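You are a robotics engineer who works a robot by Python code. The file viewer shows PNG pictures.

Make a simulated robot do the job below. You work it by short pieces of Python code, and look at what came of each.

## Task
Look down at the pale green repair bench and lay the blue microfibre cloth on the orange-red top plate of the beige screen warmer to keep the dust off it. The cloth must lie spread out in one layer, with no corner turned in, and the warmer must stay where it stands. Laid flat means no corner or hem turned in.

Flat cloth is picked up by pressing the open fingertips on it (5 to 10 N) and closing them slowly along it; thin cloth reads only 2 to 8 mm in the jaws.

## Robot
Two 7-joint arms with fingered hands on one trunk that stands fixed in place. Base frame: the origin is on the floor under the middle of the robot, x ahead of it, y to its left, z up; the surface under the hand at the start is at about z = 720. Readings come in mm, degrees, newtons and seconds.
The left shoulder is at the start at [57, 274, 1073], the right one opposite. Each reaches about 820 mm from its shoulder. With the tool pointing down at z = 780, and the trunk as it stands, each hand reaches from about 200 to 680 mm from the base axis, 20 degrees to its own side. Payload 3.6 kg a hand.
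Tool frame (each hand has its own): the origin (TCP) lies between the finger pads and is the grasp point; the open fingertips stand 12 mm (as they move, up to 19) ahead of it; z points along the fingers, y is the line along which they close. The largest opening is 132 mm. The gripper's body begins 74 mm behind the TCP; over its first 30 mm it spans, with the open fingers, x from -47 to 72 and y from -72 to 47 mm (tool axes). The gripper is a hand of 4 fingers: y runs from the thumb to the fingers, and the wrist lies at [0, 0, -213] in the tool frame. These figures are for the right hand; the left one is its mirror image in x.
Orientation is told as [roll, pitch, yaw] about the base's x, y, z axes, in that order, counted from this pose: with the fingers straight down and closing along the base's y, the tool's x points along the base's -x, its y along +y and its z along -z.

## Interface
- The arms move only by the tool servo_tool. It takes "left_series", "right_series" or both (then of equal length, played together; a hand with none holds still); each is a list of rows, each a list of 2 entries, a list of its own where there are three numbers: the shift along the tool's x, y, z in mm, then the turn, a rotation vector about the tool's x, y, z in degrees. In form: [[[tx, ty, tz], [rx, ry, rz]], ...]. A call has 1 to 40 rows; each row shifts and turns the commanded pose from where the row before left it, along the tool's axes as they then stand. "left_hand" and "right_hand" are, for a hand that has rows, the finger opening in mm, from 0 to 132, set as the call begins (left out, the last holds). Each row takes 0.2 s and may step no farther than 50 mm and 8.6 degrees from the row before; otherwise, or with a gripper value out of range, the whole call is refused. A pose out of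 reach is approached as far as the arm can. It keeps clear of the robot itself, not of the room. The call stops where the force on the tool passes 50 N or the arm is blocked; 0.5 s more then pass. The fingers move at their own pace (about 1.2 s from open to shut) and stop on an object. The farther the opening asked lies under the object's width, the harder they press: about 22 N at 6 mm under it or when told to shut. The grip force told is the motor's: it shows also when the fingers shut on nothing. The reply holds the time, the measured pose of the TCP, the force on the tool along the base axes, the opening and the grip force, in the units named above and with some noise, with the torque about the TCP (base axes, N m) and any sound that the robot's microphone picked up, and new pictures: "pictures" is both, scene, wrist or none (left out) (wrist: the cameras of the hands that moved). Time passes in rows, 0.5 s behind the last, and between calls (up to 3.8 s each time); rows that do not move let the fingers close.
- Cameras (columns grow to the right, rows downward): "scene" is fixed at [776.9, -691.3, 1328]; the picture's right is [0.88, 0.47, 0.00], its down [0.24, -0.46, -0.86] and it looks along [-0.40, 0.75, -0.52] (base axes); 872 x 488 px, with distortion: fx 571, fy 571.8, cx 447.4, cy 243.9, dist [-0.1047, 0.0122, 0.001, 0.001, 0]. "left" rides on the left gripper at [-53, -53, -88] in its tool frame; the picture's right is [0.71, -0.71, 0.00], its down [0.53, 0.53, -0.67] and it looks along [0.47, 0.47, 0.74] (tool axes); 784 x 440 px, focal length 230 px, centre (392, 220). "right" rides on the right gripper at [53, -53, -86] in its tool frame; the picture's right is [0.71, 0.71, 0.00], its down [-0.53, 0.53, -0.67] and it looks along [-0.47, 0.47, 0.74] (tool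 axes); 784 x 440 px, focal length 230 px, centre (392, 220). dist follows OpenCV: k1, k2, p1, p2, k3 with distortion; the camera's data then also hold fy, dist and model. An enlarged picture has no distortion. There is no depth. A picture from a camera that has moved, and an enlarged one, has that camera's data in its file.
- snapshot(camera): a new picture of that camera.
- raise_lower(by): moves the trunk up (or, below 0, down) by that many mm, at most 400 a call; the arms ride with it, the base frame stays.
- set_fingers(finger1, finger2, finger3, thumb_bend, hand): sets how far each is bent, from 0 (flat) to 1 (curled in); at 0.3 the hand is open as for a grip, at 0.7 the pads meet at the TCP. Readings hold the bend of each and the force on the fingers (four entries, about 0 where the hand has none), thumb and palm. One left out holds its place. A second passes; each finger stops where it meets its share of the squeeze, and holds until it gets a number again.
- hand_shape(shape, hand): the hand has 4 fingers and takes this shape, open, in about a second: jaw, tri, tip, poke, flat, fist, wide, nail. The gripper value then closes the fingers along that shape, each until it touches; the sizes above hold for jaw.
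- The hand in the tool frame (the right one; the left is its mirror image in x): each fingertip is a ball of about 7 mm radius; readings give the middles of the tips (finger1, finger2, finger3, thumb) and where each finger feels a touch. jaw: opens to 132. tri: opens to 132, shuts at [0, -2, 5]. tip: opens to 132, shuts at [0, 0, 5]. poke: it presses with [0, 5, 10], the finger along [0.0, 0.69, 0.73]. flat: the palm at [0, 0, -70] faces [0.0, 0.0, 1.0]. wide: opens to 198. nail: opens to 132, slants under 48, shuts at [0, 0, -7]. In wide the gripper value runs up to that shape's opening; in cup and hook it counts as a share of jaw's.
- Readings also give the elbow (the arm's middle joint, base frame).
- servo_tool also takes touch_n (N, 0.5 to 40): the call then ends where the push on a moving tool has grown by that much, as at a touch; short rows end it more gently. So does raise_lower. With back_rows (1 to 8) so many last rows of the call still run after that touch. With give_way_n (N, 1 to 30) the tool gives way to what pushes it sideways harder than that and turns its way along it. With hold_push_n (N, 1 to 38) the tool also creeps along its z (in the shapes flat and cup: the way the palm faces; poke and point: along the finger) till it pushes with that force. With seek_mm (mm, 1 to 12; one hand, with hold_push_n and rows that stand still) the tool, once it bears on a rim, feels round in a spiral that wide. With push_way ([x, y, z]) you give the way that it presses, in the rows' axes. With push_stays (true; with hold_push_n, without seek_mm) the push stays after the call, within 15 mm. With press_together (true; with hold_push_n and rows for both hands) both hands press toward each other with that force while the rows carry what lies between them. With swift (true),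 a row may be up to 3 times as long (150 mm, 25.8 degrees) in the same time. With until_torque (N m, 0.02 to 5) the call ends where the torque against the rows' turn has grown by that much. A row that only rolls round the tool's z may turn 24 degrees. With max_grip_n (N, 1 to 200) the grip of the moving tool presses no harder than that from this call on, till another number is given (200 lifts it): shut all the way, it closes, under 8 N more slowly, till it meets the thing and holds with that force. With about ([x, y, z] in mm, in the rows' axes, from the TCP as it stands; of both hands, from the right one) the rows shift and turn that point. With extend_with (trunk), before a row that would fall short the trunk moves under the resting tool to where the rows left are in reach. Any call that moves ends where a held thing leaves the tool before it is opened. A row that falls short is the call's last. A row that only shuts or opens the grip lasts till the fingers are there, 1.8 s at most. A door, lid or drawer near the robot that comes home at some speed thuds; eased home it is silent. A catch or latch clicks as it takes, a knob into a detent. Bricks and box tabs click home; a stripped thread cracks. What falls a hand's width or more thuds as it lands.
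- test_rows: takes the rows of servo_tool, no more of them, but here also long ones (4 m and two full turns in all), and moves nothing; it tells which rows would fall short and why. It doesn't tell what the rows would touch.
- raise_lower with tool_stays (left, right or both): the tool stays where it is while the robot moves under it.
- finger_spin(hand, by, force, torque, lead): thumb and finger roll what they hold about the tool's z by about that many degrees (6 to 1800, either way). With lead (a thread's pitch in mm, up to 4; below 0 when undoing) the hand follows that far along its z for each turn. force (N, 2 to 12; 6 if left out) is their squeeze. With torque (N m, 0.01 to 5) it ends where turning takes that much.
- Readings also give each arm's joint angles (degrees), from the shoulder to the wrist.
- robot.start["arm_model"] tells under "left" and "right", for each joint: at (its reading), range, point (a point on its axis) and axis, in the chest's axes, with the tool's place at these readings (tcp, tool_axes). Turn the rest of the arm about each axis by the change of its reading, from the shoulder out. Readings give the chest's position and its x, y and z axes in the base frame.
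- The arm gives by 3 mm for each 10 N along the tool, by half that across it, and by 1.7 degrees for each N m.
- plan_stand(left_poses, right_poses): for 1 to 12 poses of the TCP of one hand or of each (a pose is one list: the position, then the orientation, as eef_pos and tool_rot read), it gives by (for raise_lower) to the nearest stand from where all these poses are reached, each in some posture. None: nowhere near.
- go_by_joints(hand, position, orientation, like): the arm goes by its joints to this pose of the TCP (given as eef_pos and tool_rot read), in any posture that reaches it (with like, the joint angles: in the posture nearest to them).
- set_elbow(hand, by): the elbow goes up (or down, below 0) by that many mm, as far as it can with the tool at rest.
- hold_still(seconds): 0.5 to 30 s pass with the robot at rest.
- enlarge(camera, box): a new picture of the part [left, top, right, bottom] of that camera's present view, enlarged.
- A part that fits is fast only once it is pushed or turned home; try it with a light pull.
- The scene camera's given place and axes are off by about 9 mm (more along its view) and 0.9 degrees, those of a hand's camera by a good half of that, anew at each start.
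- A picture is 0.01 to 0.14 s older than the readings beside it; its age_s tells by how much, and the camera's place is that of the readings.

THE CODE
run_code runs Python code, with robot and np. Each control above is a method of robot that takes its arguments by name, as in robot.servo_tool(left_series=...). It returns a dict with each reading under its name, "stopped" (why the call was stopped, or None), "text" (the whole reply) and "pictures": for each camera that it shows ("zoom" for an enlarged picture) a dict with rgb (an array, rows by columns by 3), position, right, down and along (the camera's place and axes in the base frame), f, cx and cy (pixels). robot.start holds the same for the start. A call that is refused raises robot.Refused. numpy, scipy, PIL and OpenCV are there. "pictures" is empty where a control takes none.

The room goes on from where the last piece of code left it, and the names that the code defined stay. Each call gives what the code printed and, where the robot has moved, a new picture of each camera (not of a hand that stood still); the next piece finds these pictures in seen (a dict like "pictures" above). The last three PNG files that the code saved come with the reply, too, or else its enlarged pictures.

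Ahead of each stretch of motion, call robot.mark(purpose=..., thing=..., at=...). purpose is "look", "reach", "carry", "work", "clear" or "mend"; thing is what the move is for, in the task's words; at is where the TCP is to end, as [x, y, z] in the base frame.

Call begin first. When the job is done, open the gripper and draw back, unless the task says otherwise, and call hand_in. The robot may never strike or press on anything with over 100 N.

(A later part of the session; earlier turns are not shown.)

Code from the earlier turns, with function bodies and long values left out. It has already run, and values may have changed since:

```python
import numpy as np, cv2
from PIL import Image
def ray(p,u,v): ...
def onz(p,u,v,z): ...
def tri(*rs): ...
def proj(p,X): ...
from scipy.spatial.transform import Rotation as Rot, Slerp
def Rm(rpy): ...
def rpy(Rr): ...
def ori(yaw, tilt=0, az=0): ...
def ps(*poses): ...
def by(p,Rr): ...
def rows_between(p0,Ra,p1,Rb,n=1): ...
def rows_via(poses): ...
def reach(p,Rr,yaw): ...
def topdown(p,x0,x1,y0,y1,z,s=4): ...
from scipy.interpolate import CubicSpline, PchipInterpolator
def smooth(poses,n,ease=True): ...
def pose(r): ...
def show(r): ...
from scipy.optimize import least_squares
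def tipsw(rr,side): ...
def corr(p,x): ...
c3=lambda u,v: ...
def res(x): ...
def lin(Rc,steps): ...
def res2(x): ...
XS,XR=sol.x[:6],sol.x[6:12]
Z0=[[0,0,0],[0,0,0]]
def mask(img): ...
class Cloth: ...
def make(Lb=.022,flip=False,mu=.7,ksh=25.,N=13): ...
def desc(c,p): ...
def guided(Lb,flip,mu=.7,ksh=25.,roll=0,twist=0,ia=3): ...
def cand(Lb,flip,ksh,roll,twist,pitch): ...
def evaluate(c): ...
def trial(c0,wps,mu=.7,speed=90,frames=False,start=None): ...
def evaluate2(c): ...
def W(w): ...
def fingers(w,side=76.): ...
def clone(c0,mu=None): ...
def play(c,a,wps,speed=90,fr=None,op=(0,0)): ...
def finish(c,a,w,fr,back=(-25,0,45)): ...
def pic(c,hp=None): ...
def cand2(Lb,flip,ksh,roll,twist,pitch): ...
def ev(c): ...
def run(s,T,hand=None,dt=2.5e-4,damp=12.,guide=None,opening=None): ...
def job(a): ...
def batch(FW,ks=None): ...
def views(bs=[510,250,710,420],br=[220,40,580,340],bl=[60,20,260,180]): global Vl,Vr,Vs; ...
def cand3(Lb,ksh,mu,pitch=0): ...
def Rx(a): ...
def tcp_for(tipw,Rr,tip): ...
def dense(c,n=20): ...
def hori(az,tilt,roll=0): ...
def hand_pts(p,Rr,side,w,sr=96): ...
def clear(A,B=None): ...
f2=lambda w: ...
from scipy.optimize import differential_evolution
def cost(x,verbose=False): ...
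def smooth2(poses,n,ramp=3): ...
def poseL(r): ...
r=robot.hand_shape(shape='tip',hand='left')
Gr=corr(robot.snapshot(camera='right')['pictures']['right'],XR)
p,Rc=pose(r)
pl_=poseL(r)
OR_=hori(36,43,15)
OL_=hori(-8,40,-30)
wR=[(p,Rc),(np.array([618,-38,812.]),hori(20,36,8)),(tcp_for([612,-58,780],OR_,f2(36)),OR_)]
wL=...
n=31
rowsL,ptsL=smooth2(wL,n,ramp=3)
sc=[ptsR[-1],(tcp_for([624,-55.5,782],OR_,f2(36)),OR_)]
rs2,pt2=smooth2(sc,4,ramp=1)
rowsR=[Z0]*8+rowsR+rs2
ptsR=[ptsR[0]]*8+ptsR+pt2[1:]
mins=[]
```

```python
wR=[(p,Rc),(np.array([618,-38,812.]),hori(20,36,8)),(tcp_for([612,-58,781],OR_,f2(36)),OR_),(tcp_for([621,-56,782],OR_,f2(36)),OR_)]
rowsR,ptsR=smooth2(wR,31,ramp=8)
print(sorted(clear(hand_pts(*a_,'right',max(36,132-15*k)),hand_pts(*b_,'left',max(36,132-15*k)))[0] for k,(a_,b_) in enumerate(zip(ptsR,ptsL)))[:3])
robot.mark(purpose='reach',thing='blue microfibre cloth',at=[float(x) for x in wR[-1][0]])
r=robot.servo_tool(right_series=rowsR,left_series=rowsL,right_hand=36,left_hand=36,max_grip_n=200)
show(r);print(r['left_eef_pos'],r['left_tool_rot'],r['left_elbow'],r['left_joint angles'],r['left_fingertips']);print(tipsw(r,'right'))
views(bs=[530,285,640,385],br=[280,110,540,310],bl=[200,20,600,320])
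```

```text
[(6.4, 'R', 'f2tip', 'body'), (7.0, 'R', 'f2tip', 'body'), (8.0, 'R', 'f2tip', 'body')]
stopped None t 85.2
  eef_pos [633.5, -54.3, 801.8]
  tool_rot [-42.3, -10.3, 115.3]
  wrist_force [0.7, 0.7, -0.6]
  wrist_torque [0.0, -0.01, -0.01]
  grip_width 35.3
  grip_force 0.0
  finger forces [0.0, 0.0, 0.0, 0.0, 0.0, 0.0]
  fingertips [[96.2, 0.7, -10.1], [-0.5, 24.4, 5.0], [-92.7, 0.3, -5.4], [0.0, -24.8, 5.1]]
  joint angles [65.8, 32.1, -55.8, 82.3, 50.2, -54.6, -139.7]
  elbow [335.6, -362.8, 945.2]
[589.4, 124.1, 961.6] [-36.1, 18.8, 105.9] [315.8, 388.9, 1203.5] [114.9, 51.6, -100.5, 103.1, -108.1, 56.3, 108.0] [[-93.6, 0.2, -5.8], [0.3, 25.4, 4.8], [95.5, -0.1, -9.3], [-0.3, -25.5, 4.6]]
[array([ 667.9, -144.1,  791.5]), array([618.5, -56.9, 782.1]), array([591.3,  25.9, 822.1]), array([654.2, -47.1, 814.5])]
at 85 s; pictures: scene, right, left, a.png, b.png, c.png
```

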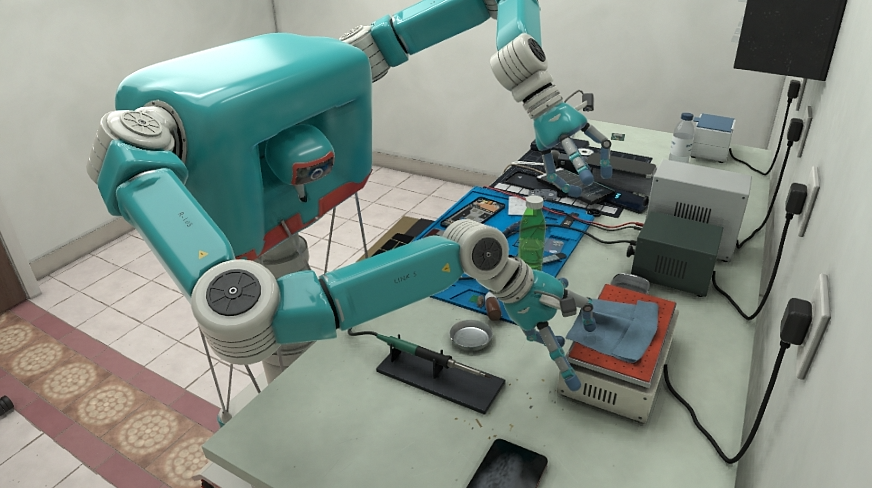

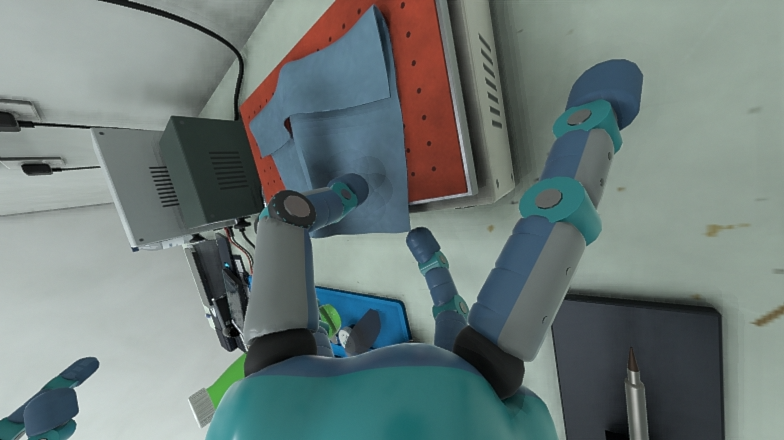

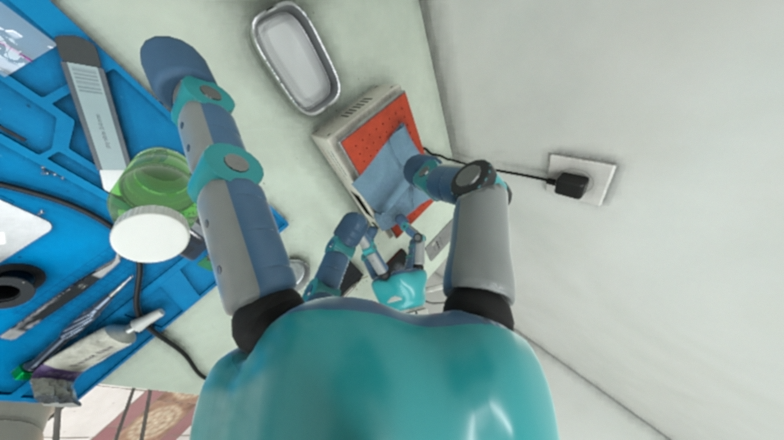

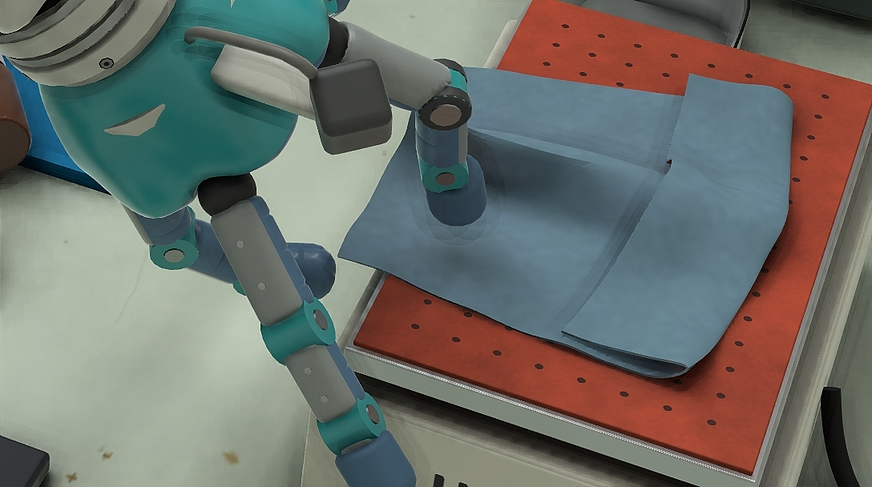

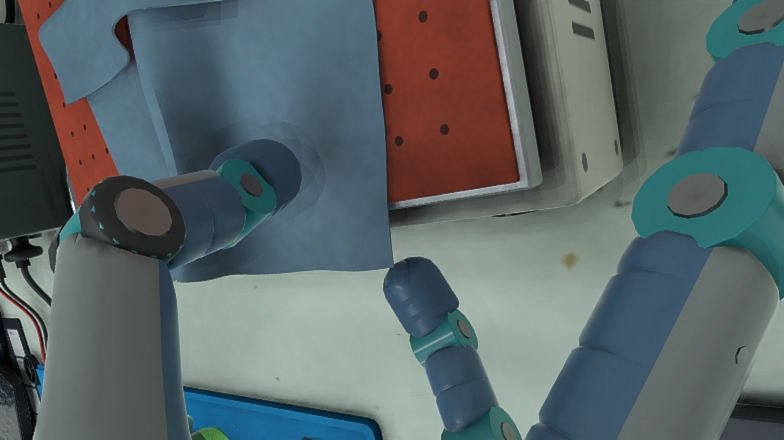

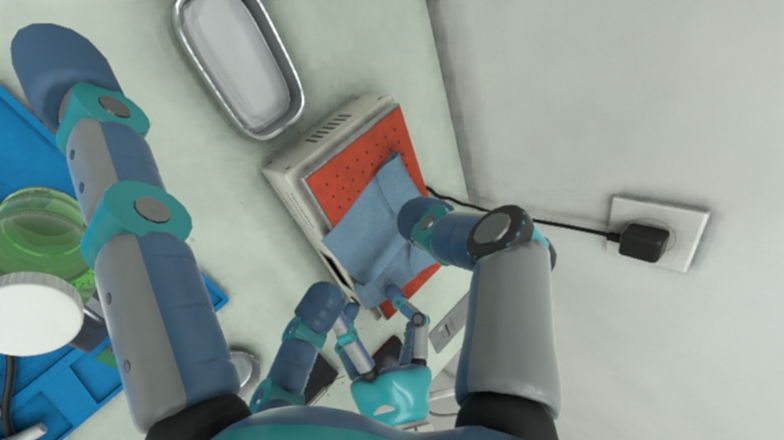

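```python
print('tip',tri(ray(Vs,311,268),ray(Vr,413,284)),proj(Vs,tipsw(r,'right')[1]),proj(Vr,tipsw(r,'right')[1]))
print('RR',tri(ray(Vs,338,257),ray(Vr,392,268)))
print('red',tri(ray(Vs,354,343),ray(Vr,519,181)),'frame',tri(ray(Vs,346,347),ray(Vr,527,187)))
print('thumb',tri(ray(Vs,456,198),ray(Vr,270,172)),tipsw(r,'right')[3])
print([onz(Vr,*uv,794) for uv in [(330,270),(260,275),(389,210)]])
```

```text
tip (array([620.3, -66.1, 789.9]), [0.3983020607325495, 0.3983020607325863]) [311.8 267. ] [399.9 281.8]
RR (array([627.2, -65.6, 796.8]), [1.0492290025862883, 1.0492290025864899])
red (array([643. , -99.7, 796.6]), [1.1865882810519897, 1.18658828105189]) frame (array([ 641.3, -100.6,  795. ]), [1.0106320792592802, 1.0106320792594188])
thumb (array([655.9, -49.3, 815.9]), [1.9731683153315083, 1.973168315331445]) [654.2 -47.1 814.5]
[array([626.2, -43. , 794. ]), array([626.4, -13.8, 794. ]), array([640. , -66.4, 794. ])]
at 85 s; pictures: none, as the robot has not moved
```

```python
p,Rc=pose(r)
robot.mark(purpose='reach',thing='blue microfibre cloth',at=[float(x) for x in p+[12.5,7,14]])
r=robot.servo_tool(right_series=lin(Rc,[[2.5,3,-1],[4.5,3,-.5],[4,1,3.5],[1.5,0,4.5],[0,0,4.5],[0,0,3]]),touch_n=5)
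show(r);print(tipsw(r,'right'))
views(bs=[540,300,620,370],br=[320,150,490,290],bl=[320,150,450,270])
```

```text
stopped None t 87.5
  eef_pos [646.9, -45.1, 813.7]
  tool_rot [-42.3, -10.3, 115.3]
  wrist_force [0.3, -0.9, 0.3]
  wrist_torque [0.0, -0.03, 0.02]
  grip_width 35.3
  grip_force 0.0
  finger forces [0.0, 0.1, 0.1, 0.0, 0.0, 0.1]
  fingertips [[96.2, 0.7, -10.1], [-0.3, 24.5, 5.7], [-92.7, 0.3, -5.4], [0.0, -24.8, 5.1]]
  joint angles [68.4, 30.4, -55.5, 78.3, 52.2, -54.7, -141.6]
  elbow [340.2, -355.4, 955.6]
[array([ 681.3, -134.9,  803.4]), array([632.3, -47.6, 793.4]), array([604.7,  35.1, 834. ]), array([667.6, -37.9, 826.4])]
at 88 s; pictures: scene, right, a.png, b.png, c.png
```

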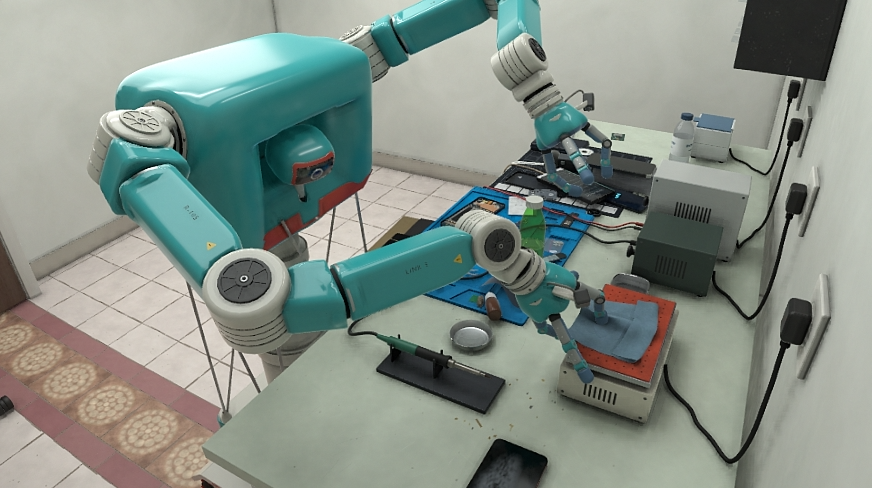

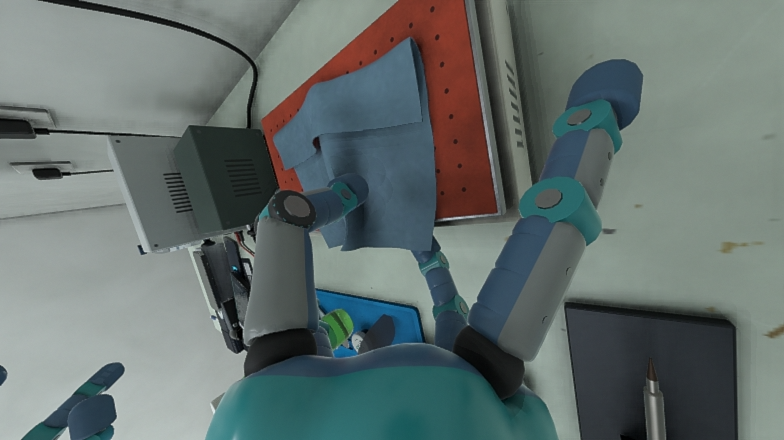

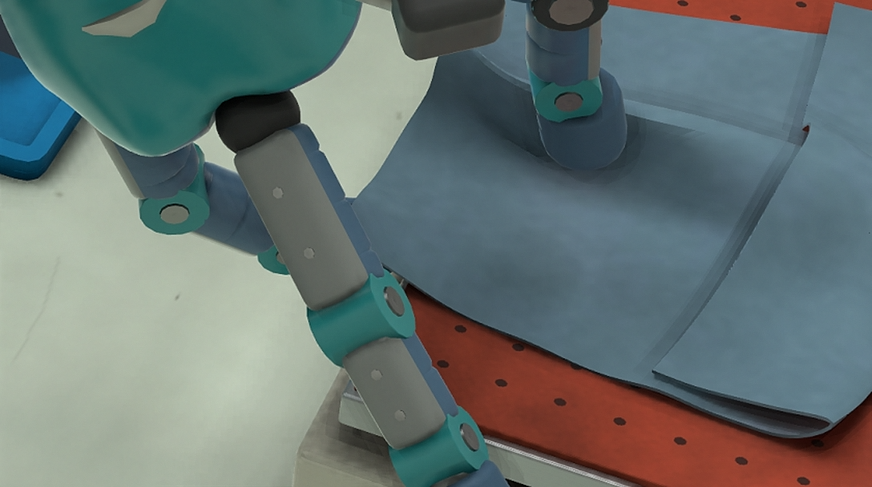

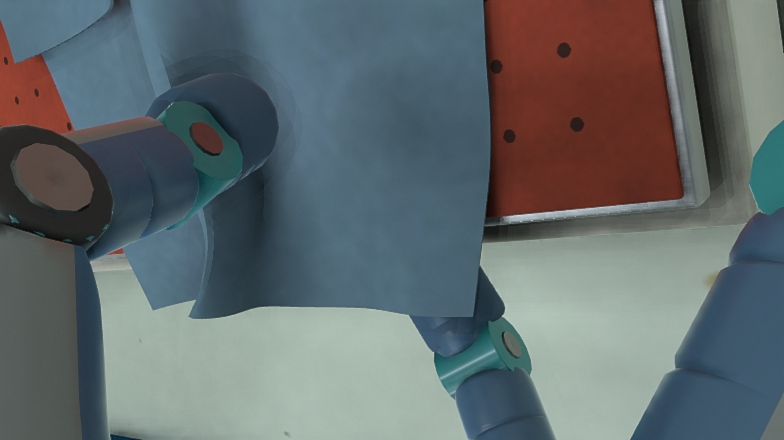

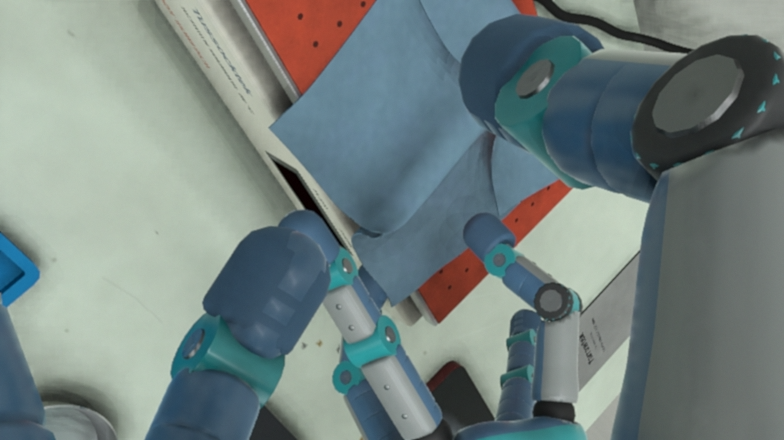

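```python
p,Rc=pose(r)
robot.mark(purpose='reach',thing='blue microfibre cloth',at=[float(x) for x in p+[-3,-2,4]])
r=robot.servo_tool(right_series=lin(Rc,[[-2,-1,3],[-1,-1,1]])+[Z0]*5,right_hand=0,max_grip_n=14)
show(r)
p,Rc=pose(r);pl_=poseL(r)
rowsR,ptsR=smooth2([(p,Rc),(p+[-7,-36,-3],OR_)],9,ramp=2);rowsR+=[Z0]*6;ptsR+=[ptsR[-1]]*6
tL=tcp_for([614,37,783],OL_,f2(36))
rowsL,ptsL=smooth2([pl_,(tL+[-14,22,45],OL_),(tL,OL_)],15,ramp=4)
print(sorted(sum([[c for c in clear(hand_pts(*a_,'right',0,85),hand_pts(*b_,'left',36)) if c[1]!='R'][:1] for a_,b_ in zip(ptsR,ptsL)],[]))[:4])
tt=robot.test_rows(right_series=rowsR,left_series=rowsL)['text'];print(tt)
views(bs=[540,280,680,390],br=[320,150,490,290],bl=[320,150,450,270])
```

```text
stopped None t 89.4
  eef_pos [645.7, -47.8, 819.2]
  tool_rot [-42.3, -10.3, 115.3]
  wrist_force [-0.6, -0.2, -0.4]
  wrist_torque [0.0, 0.03, -0.01]
  grip_width 0.0
  grip_force 14.3
  finger forces [0.0, 0.1, 0.0, 0.1, 0.1, 0.1]
  fingertips [[96.2, 0.0, -8.9], [-0.5, 6.3, 10.2], [-92.7, 0.3, -5.4], [0.4, -3.3, 7.5]]
  joint angles [68.4, 31.1, -55.3, 79.6, 52.3, -55.4, -141.1]
  elbow [342.4, -355.0, 955.7]
[(4.5, 'RL', 'side-1', 'side+1'), (6.6, 'RL', 'side-1', 'side+1'), (10.0, 'RL', 'side-1', 'side+1'), (15.5, 'RL', 'side-1', 'side+1')]
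every row is in reach
left fingertips at the last pose, as now bent (base frame): [[602.0, 134.0, 776.0], [615.0, 38.0, 782.0], [649.0, -38.0, 838.0], [651.0, 58.0, 810.0]]
right fingertips at the last pose, as now bent (base frame): [[671.0, -172.0, 806.0], [636.0, -81.0, 803.0], [596.0, -4.0, 836.0], [643.0, -80.0, 813.0]]
at 90 s; pictures: scene, right, a.png, b.png, c.png
```

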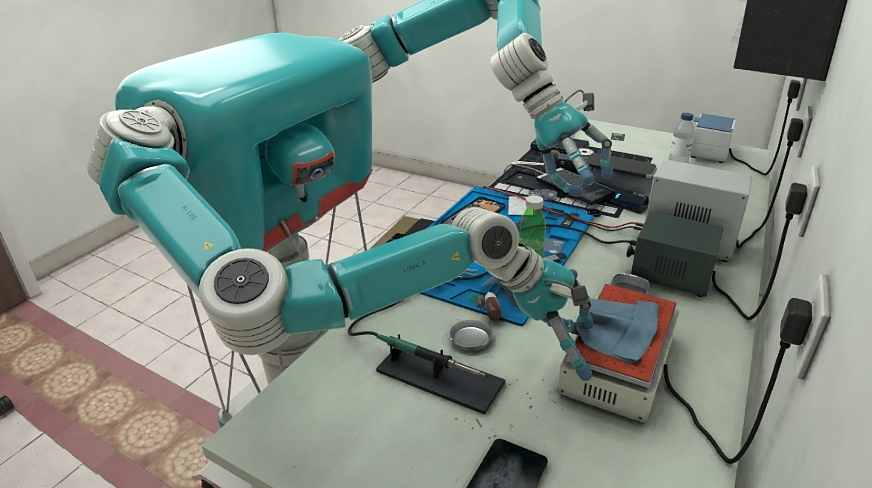

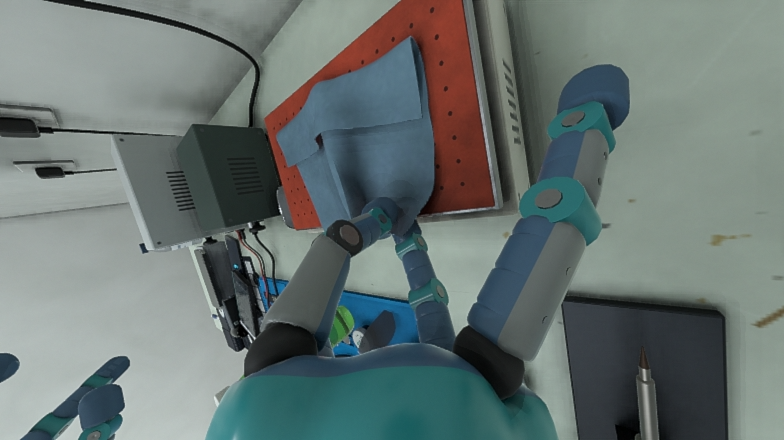

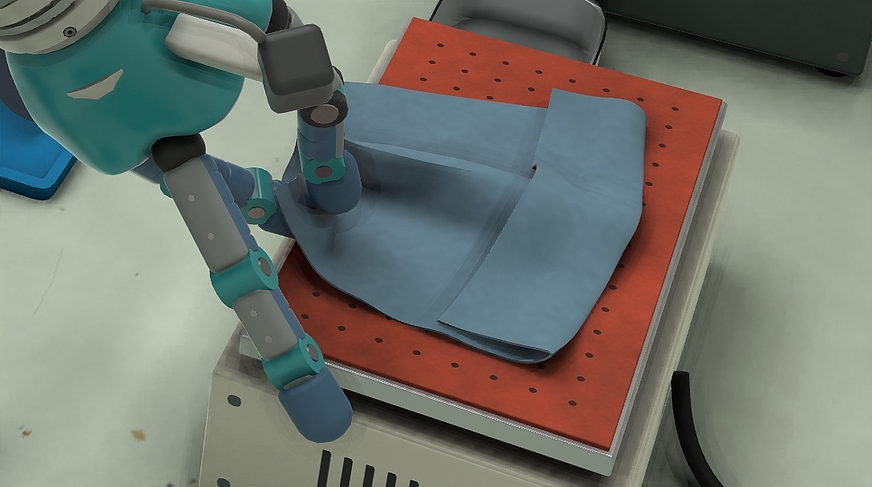

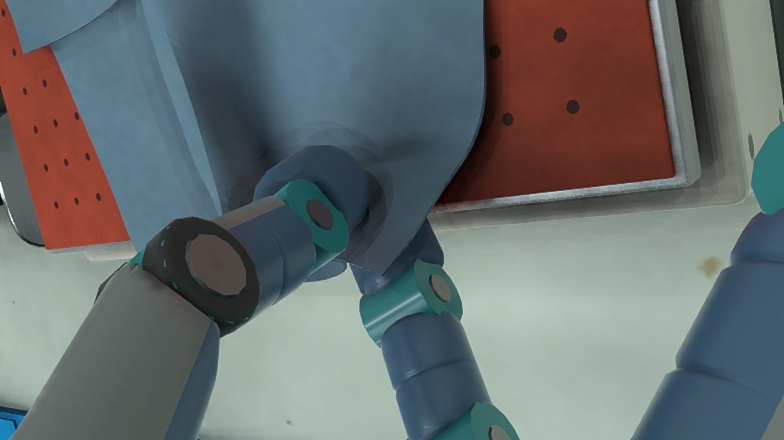

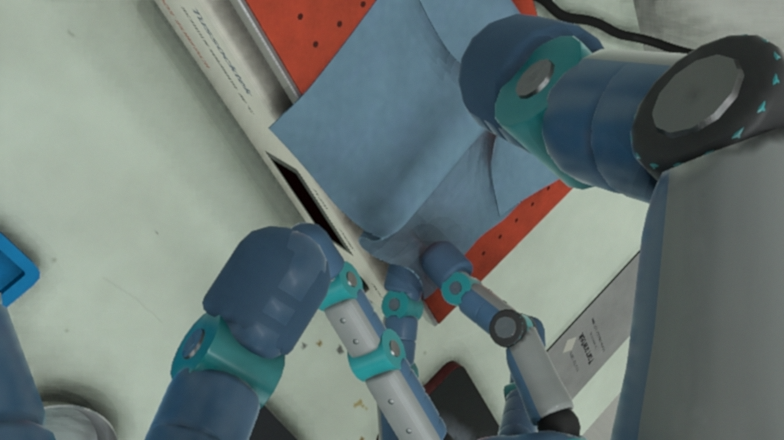

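```python
def hp2(p,Rr,side,w,sr): 
    return hand_pts(p,Rr,side,w,sr)
best=[]
for az in (30,36,42,48):
  for tl in (38,43,50):
    for ro in (-10,0,8,15,25):
        O=hori(az,tl,ro);pr=np.array([636,-84,816.]);m=[]
        for sr in (94,76):
          A=hand_pts(pr,O,'right',0,sr)
          for tip,w,srl in (([600,55,825],36,96),([614,37,783],36,96),([628,35,783],36,96),([632,35,796],36,96),([640,40,809],0,96),([640,40,809],0,76)):
            m+=[c for c in clear(A,hand_pts(tcp_for(tip,OL_,f2(w)),OL_,'left',w,srl)) if c[1]=='RL' or (c[1]=='R' and c[2].startswith('side'))]
        best.append((sorted(m)[0],az,tl,ro))
best.sort(key=lambda a:-a[0][0])
for b in best[:12]: print(b)
```

```text
((21.6, 'RL', 'side-1', 'side+1'), 42, 50, 8)
((21.2, 'RL', 'th', 'side+1'), 48, 50, 8)
((20.4, 'RL', 'th', 'side+1'), 36, 50, 0)
((20.0, 'RL', 'th', 'side+1'), 42, 50, 0)
((19.5, 'RL', 'th', 'side+1'), 48, 50, 0)
((18.4, 'RL', 'side-1', 'side+1'), 48, 43, 15)
((18.3, 'RL', 'th', 'side+1'), 42, 43, 8)
((18.1, 'RL', 'th', 'side+1'), 30, 50, -10)
((18.1, 'RL', 'side-1', 'side+1'), 48, 50, 15)
((17.9, 'RL', 'th', 'side+1'), 36, 50, -10)
((17.9, 'RL', 'th', 'side+1'), 48, 50, -10)
((17.8, 'RL', 'th', 'side+1'), 42, 50, -10)
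at 90 s; pictures: none, as the robot has not moved
```

```python
OR2=hori(38,50,3)
rowsR,ptsR=smooth2([(p,Rc),(np.array([636,-84,817.]),OR2)],10,ramp=2);rowsR+=[Z0]*5;ptsR+=[ptsR[-1]]*5
print(sorted(sum([[c for c in clear(hand_pts(*a_,'right',0,94),hand_pts(*b_,'left',36)) if c[1]!='R'][:1] for a_,b_ in zip(ptsR,ptsL)],[]))[:4])
tt=robot.test_rows(right_series=rowsR,left_series=rowsL)['text'];print(tt)
def showL(r):
    for k in ('eef_pos','tool_rot','wrist_force','grip_width','grip_force','fingertips','joint angles','elbow'): print('  L',k,r.get('left_'+k))
if tt.startswith('every'):
    robot.mark(purpose='work',thing='blue microfibre cloth',at=[636,-84,817])
    r=robot.servo_tool(right_series=rowsR,left_series=rowsL)
    show(r);showL(r);print(tipsw(r,'left'))
    views(bs=[530,260,690,400],br=[200,60,540,320],bl=[240,60,560,320])
```

```text
[(7.3, 'L', 'thtip', 'plate'), (10.2, 'L', 'thtip', 'plate'), (15.9, 'L', 'thtip', 'plate'), (24.5, 'L', 'thtip', 'plate')]
every row is in reach
left fingertips at the last pose, as now bent (base frame): [[602.0, 134.0, 776.0], [615.0, 38.0, 782.0], [649.0, -38.0, 838.0], [651.0, 58.0, 810.0]]
right fingertips at the last pose, as now bent (base frame): [[680.0, -143.0, 811.0], [635.0, -83.0, 805.0], [585.0, -15.0, 820.0], [639.0, -80.0, 814.0]]
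stopped None t 96.8
  eef_pos [633.1, -84.1, 816.3]
  tool_rot [-49.8, -2.3, 125.7]
  wrist_force [0.1, 0.0, 0.4]
  wrist_torque [0.01, 0.0, 0.01]
  grip_width 0.0
  grip_force 13.5
  finger forces [0.1, 0.0, 0.0, 0.0, 0.0, 0.0]
  fingertips [[75.2, 0.2, 4.5], [0.4, 8.0, 9.0], [-84.5, -0.2, -0.3], [0.1, -2.1, 6.4]]
  joint angles [64.0, 40.2, -56.5, 89.5, 50.3, -47.2, -150.6]
  elbow [322.8, -405.3, 946.6]
  L eef_pos [630.3, 49.7, 799.8]
  L tool_rot [-36.1, 18.8, 105.8]
  L wrist_force [0.3, 0.8, 0.3]
  L grip_width 35.7
  L grip_force 0.0
  L fingertips [[-93.6, 0.2, -5.8], [0.3, 25.4, 4.8], [95.5, -0.1, -9.3], [-0.3, -25.5, 4.6]]
  L joint angles [100.3, 29.0, -104.3, 82.0, -122.8, 49.8, 117.4]
  L elbow [368.5, 293.4, 1093.0]
[array([602.3, 135.4, 774. ]), array([615. ,  38.8, 782.1]), array([649.1, -36.4, 837.7]), array([651.7,  59.8, 810.4])]
at 97 s; pictures: scene, right, left, a.png, b.png, c.png
```

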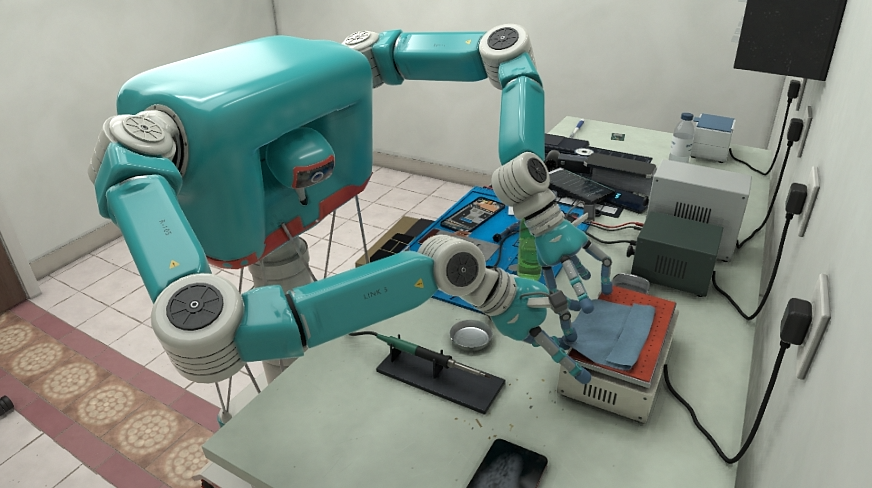

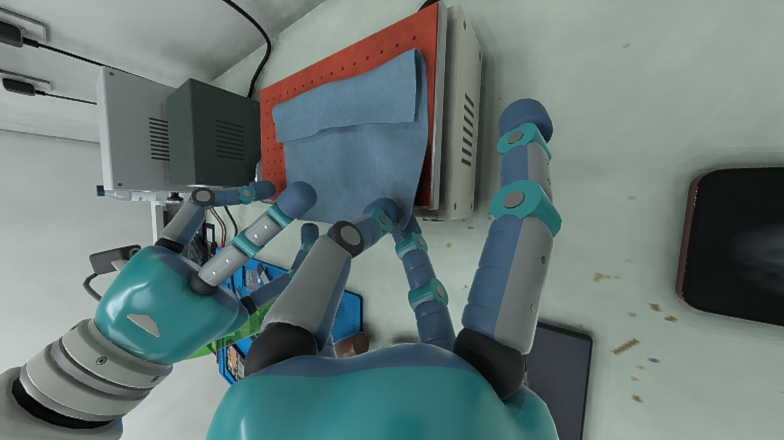

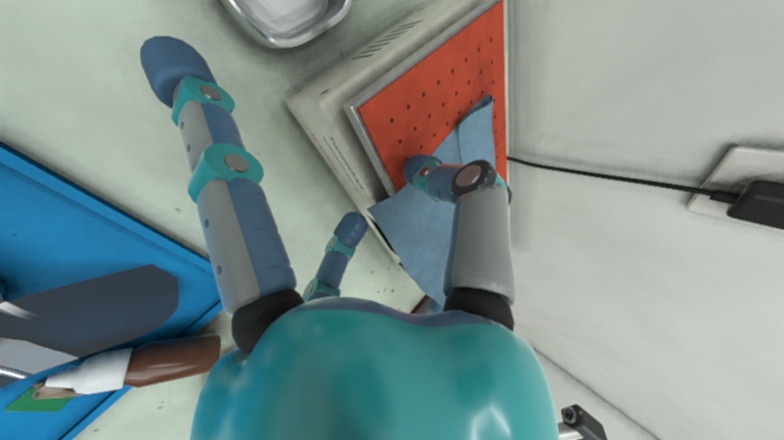

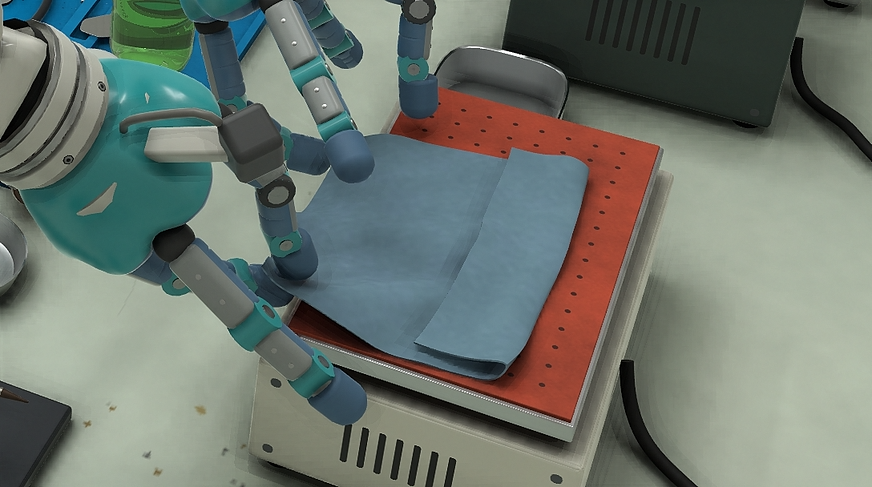

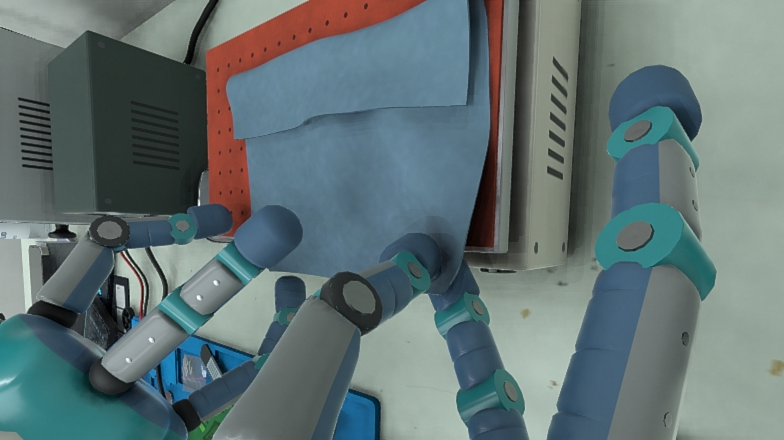

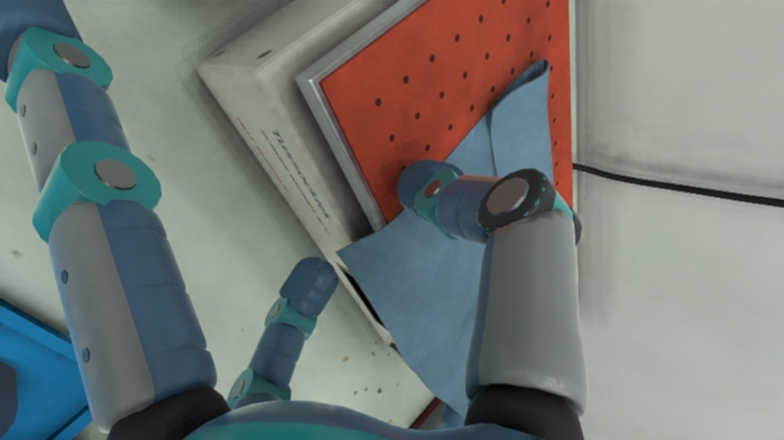

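```python
c0=np.array([643.5,100,795.])
kp=[(c0,(320,80),1.5),(c0+[13.8,-14,0],(378,102),1.5),(c0+[25.9,-14,0],(405,79),1.5),(c0+[38,-14,0],(431,57),1.5),(c0+[50.1,-14,0],(457,37),1.5),(c0+[13.8,-26.1,0],(392,138),1.5),(c0+[25.9,-26.1,0],(417,113),1.5),(c0+[13.8,-38.2,0],(407,173),3)]
tl=tipsw(r,'left');kp+=[(tl[1],(313,277),5),(tl[3],(422,184),5)]
def resL(x): return np.concatenate([x[:3]/4,x[3:]/.4]+[(proj(corr(Vl,x),w)-uv)/s for w,uv,s in kp])
oL=least_squares(resL,np.zeros(6));XL=oL.x;print(XL,oL.fun[6:])
VlC=corr(Vl,XL)
for z_ in (791,793,795,797): print(z_,[onz(VlC,*uv,z_) for uv in [(336,253),(385,228),(395,345)]])
print('f2 tri L+scene',tri(ray(VlC,313,277),ray(Vs,311,156)),'R+scene',tri(ray(Vr,290,291),ray(Vs,311,156)),'L+R',tri(ray(VlC,313,277),ray(Vr,290,291)),tl[1])
for w in [(290,275),(320,275),(275,271)]:
    c_=[tri(ray(Vr,*w),ray(VlC,*uv)) for uv in dense(np.array([(336,253),(395,345),(440,400)],float))]
    k=int(np.argmin([e[0] for _,e in c_]));print(c_[k])
```

```text
[  2.5   4.7 -12.5   0.1   0.2   0.1] [-0.1  0.2 -0.6 -0.6  0.2 -0.4  0.7 -0.1  0.4 -0.4 -0.6 -0.4  0.   1.5
 -1.3 -1.3  1.7  1.   0.9  2.4]
791 [array([623.2,  51.5, 791. ]), array([643.7,  44.8, 791. ]), array([622.9,  -9.5, 791. ])]
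793 [array([622.7,  53.1, 793. ]), array([642.7,  46.5, 793. ]), array([622.3,  -6.7, 793. ])]
795 [array([622.1,  54.7, 795. ]), array([641.7,  48.3, 795. ]), array([621.8,  -3.9, 795. ])]
797 [array([621.6,  56.3, 797. ]), array([640.8,  50. , 797. ]), array([621.2,  -1. , 797. ])]
f2 tri L+scene (array([613.2,  39.9, 778.3]), [1.0724298795651022, 1.072429879564984]) R+scene (array([607.2,  62.2, 759.9]), [1.0526459582200054, 1.052645958219819]) L+R (array([613. ,  38.3, 776.3]), [1.5899539771730995, 1.5899539771730906]) [615.   38.8 782.1]
(array([623.2,  19.2, 790. ]), [0.12796984243685935, 0.12796984243680773])
(array([624.2,   0.1, 786. ]), [0.09449322678654468, 0.09449322678648085])
(array([624.1,  35.5, 787.8]), [0.017544999369765446, 0.017544999369795106])
at 97 s; pictures: none, as the robot has not moved
```

```python
pl_=poseL(r);p,Rc=pose(r)
steps=[[4,-4,-1],[4,-2,0],[4,0,0],[3.5,0,3.5],[1.5,0,4.5],[0,0,4.5],[0,0,3]]
acc=pl_[0]+np.cumsum(steps,0)
print(sorted([c for a_ in acc for c in clear(hand_pts(p,Rc,'right',0,80),hand_pts(a_,pl_[1],'left',36)) if c[1]!='R'])[:8])
robot.mark(purpose='reach',thing='blue microfibre cloth',at=[float(x) for x in acc[-1]])
r=robot.servo_tool(left_series=lin(pl_[1],steps),touch_n=5)
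print(r['stopped']);showL(r);print(tipsw(r,'left'))
views(bs=[550,270,650,350],br=[230,130,420,290],bl=[290,130,490,290])
```

```text
[(-0.4, 'L', 'f2tip', 'body'), (0.1, 'L', 'f2tip', 'body'), (1.2, 'L', 'f2tip', 'plate'), (1.2, 'L', 'f2tip', 'plate'), (1.2, 'L', 'f2tip', 'plate'), (2.7, 'L', 'f2tip', 'plate'), (3.2, 'L', 'f2tip', 'body'), (3.9, 'L', 'f2tip', 'body')]
None
  L eef_pos [647.2, 41.9, 814.8]
  L tool_rot [-36.1, 18.8, 105.8]
  L wrist_force [0.9, 0.6, -0.9]
  L grip_width 35.9
  L grip_force 0.0
  L fingertips [[-93.6, 0.2, -5.8], [0.3, 25.4, 4.8], [95.5, -0.1, -9.3], [-0.3, -25.5, 4.6]]
  L joint angles [101.0, 27.5, -102.9, 76.9, -118.6, 49.3, 112.0]
  L elbow [369.7, 284.1, 1095.9]
[array([619.2, 127.6, 789. ]), array([631.9,  31. , 797.1]), array([666. , -44.2, 852.7]), array([668.6,  52. , 825.4])]
at 99 s; pictures: scene, left, a.png, b.png, c.png
```

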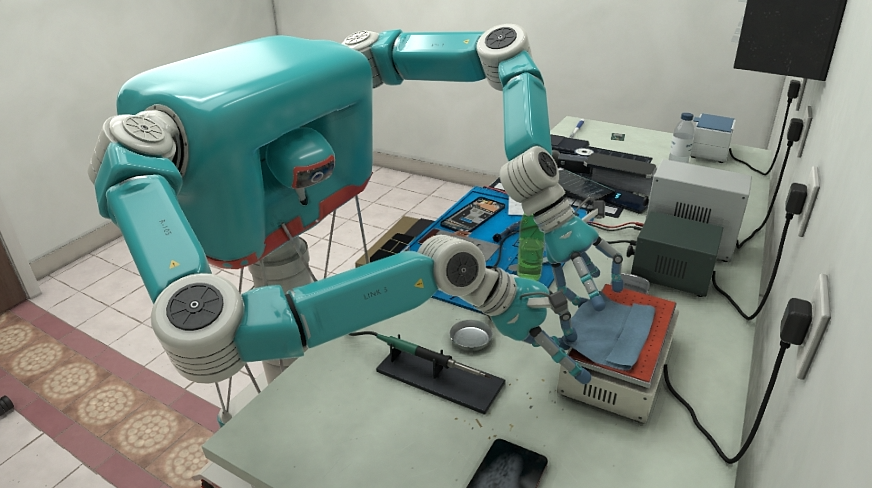

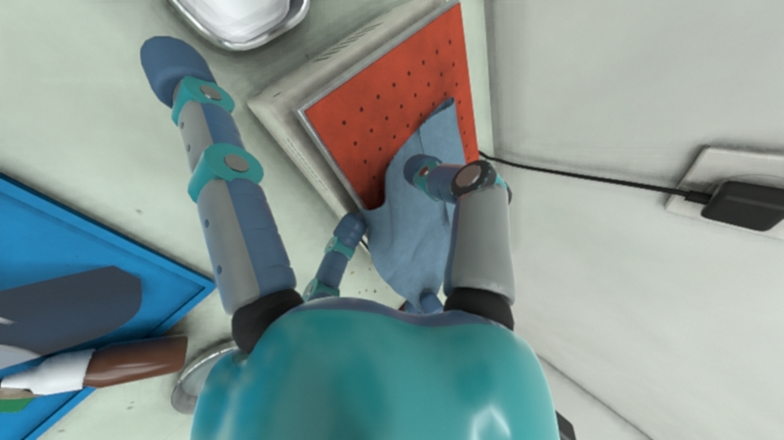

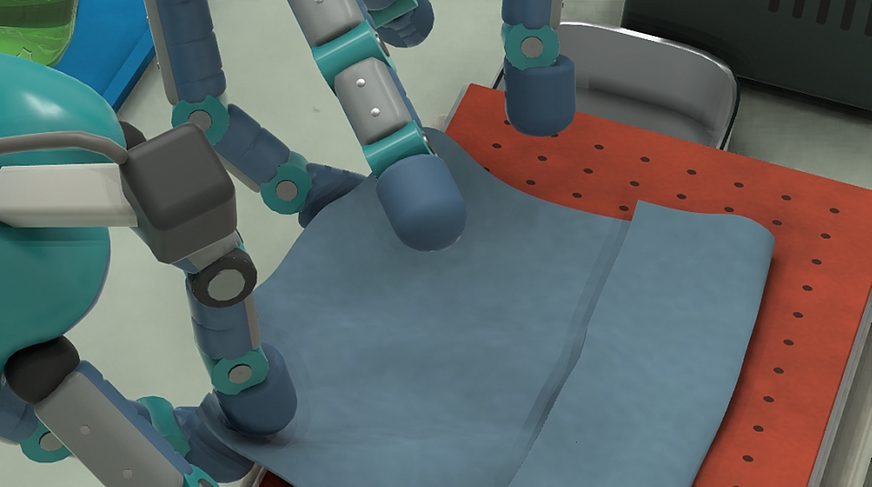

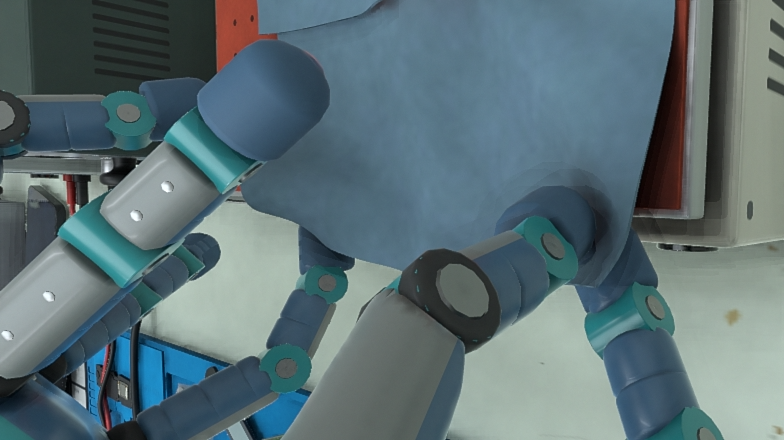

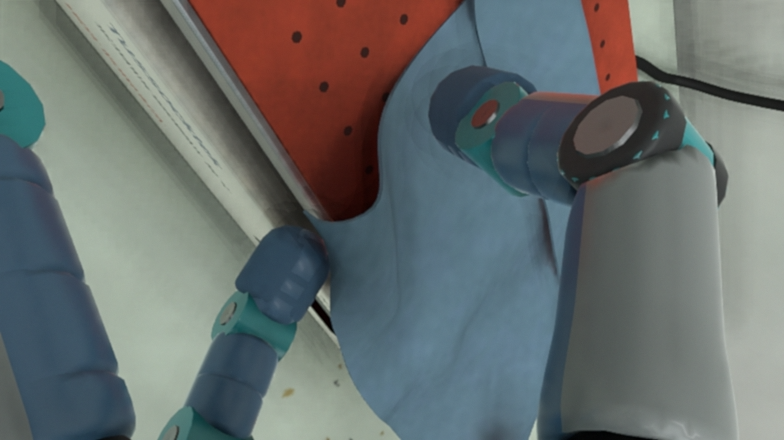

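```python
VlC=corr(Vl,XL)
edgeL=np.array([(303,211),(330,220),(355,215),(375,200),(380,170),(379,130),(390,90),(420,50),(460,8)],float)
edgeS=np.array([(425,128),(445,134),(470,158),(500,182),(545,202),(590,214),(630,220)],float)
for uv in edgeS:
    c_=[tri(ray(Vs,*uv),ray(VlC,*w)) for w in dense(edgeL)];k=int(np.argmin([e[0] for _,e in c_]));print('edge',c_[k][0],round(c_[k][1][0],1),dense(edgeL)[k])
hemL_=np.array([(303,211),(328,250),(331,300),(338,345),(360,395),(400,438)],float)
for uv in [(243,192),(255,210),(300,226),(325,247),(352,259),(400,268)]:
    c_=[tri(ray(Vr,*uv),ray(VlC,*w)) for w in dense(hemL_)];k=int(np.argmin([e[0] for _,e in c_]));print('hem',c_[k][0],round(c_[k][1][0],1),dense(hemL_)[k])
print('f2',tri(ray(VlC,294,258),ray(Vr,325,243)),tipsw(r,'left')[1],proj(Vr,tipsw(r,'left')[1]),proj(Vs,tipsw(r,'left')[1]))
for z_ in (790,795,800,805): print(onz(VlC,303,211,z_),proj(Vr,onz(VlC,303,211,z_)))
```

```text
edge [644.1  45.6 813.7] 0.1 [364.5 207.9]
edge [649.   46.6 812.8] 0.1 [377.1 187.4]
edge [655.9  48.1 806.5] 0.1 [379.5 151.1]
edge [664.1  50.3 800.1] 0.0 [384.2 111.1]
edge [675.8  52.4 796.3] 0.1 [407.4  66.8]
edge [687.   53.6 795.5] 0.1 [436.8  32.3]
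edge [696.1  54.7 795.7] 0.9 [460.   8.]
hem [638.8  50.2 807.2] 3.7 [303. 211.]
hem [636.1  48.5 804.9] 0.5 [303. 211.]
hem [632.1  27.  802.5] 0.1 [329.9 281.6]
hem [626.3  14.  802.5] 0.0 [335.8 330.8]
hem [623.4   2.  801.7] 0.1 [346.1 363.4]
hem [621.8 -14.2 797.4] 0.0 [357.7 389.7]
f2 (array([628.4,  30.2, 791.9]), [2.247148011751445, 2.247148011751471]) [631.9  31.  797.1] [308.4 225.9] [355.5 196.9]
[639.2  37.3 790. ] [316.1 203.3]
[638.   41.1 795. ] [296.2 206.5]
[636.8  44.8 800. ] [275.8 209.8]
[635.6  48.6 805. ] [255.1 213.2]
at 99 s; pictures: none, as the robot has not moved
```

```python
pl_=poseL(r)
robot.mark(purpose='reach',thing='blue microfibre cloth',at=[float(x) for x in pl_[0]+[-3,-5,-1]])
r=robot.servo_tool(left_series=lin(pl_[1],[[0,-1,0],[-1,-1.5,0],[-1,-1.5,-.5],[-1,-1,-.5]])+[Z0]*3,left_hand=0,max_grip_n=14)
print(r['stopped']);showL(r);print(tipsw(r,'left'),tipsw(r,'right'))
views(bs=[550,270,650,350],br=[230,130,420,290],bl=[290,130,490,290])
```

```text
None
  L eef_pos [643.7, 36.2, 814.1]
  L tool_rot [-36.1, 18.8, 105.8]
  L wrist_force [-0.5, 0.2, 0.2]
  L grip_width 0.0
  L grip_force 6.2
  L fingertips [[-79.7, 0.1, 2.6], [-0.1, 3.3, 8.9], [83.0, 0.1, 0.9], [0.0, -5.1, 7.2]]
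  L joint angles [101.1, 26.7, -102.7, 76.9, -118.8, 49.8, 112.6]
  L elbow [369.2, 282.7, 1094.7]
[array([624.7, 108.5, 786.4]), array([647. ,  34.2, 805.4]), array([665.6, -39.5, 840.1]), array([652. ,  37.6, 811.4])] [array([ 679.6, -143.2,  810.2]), array([634.4, -83.1, 804.4]), array([583.8, -15.7, 820. ]), array([638.2, -80.6, 813.8])]
at 102 s; pictures: scene, left, a.png, b.png, c.png
```

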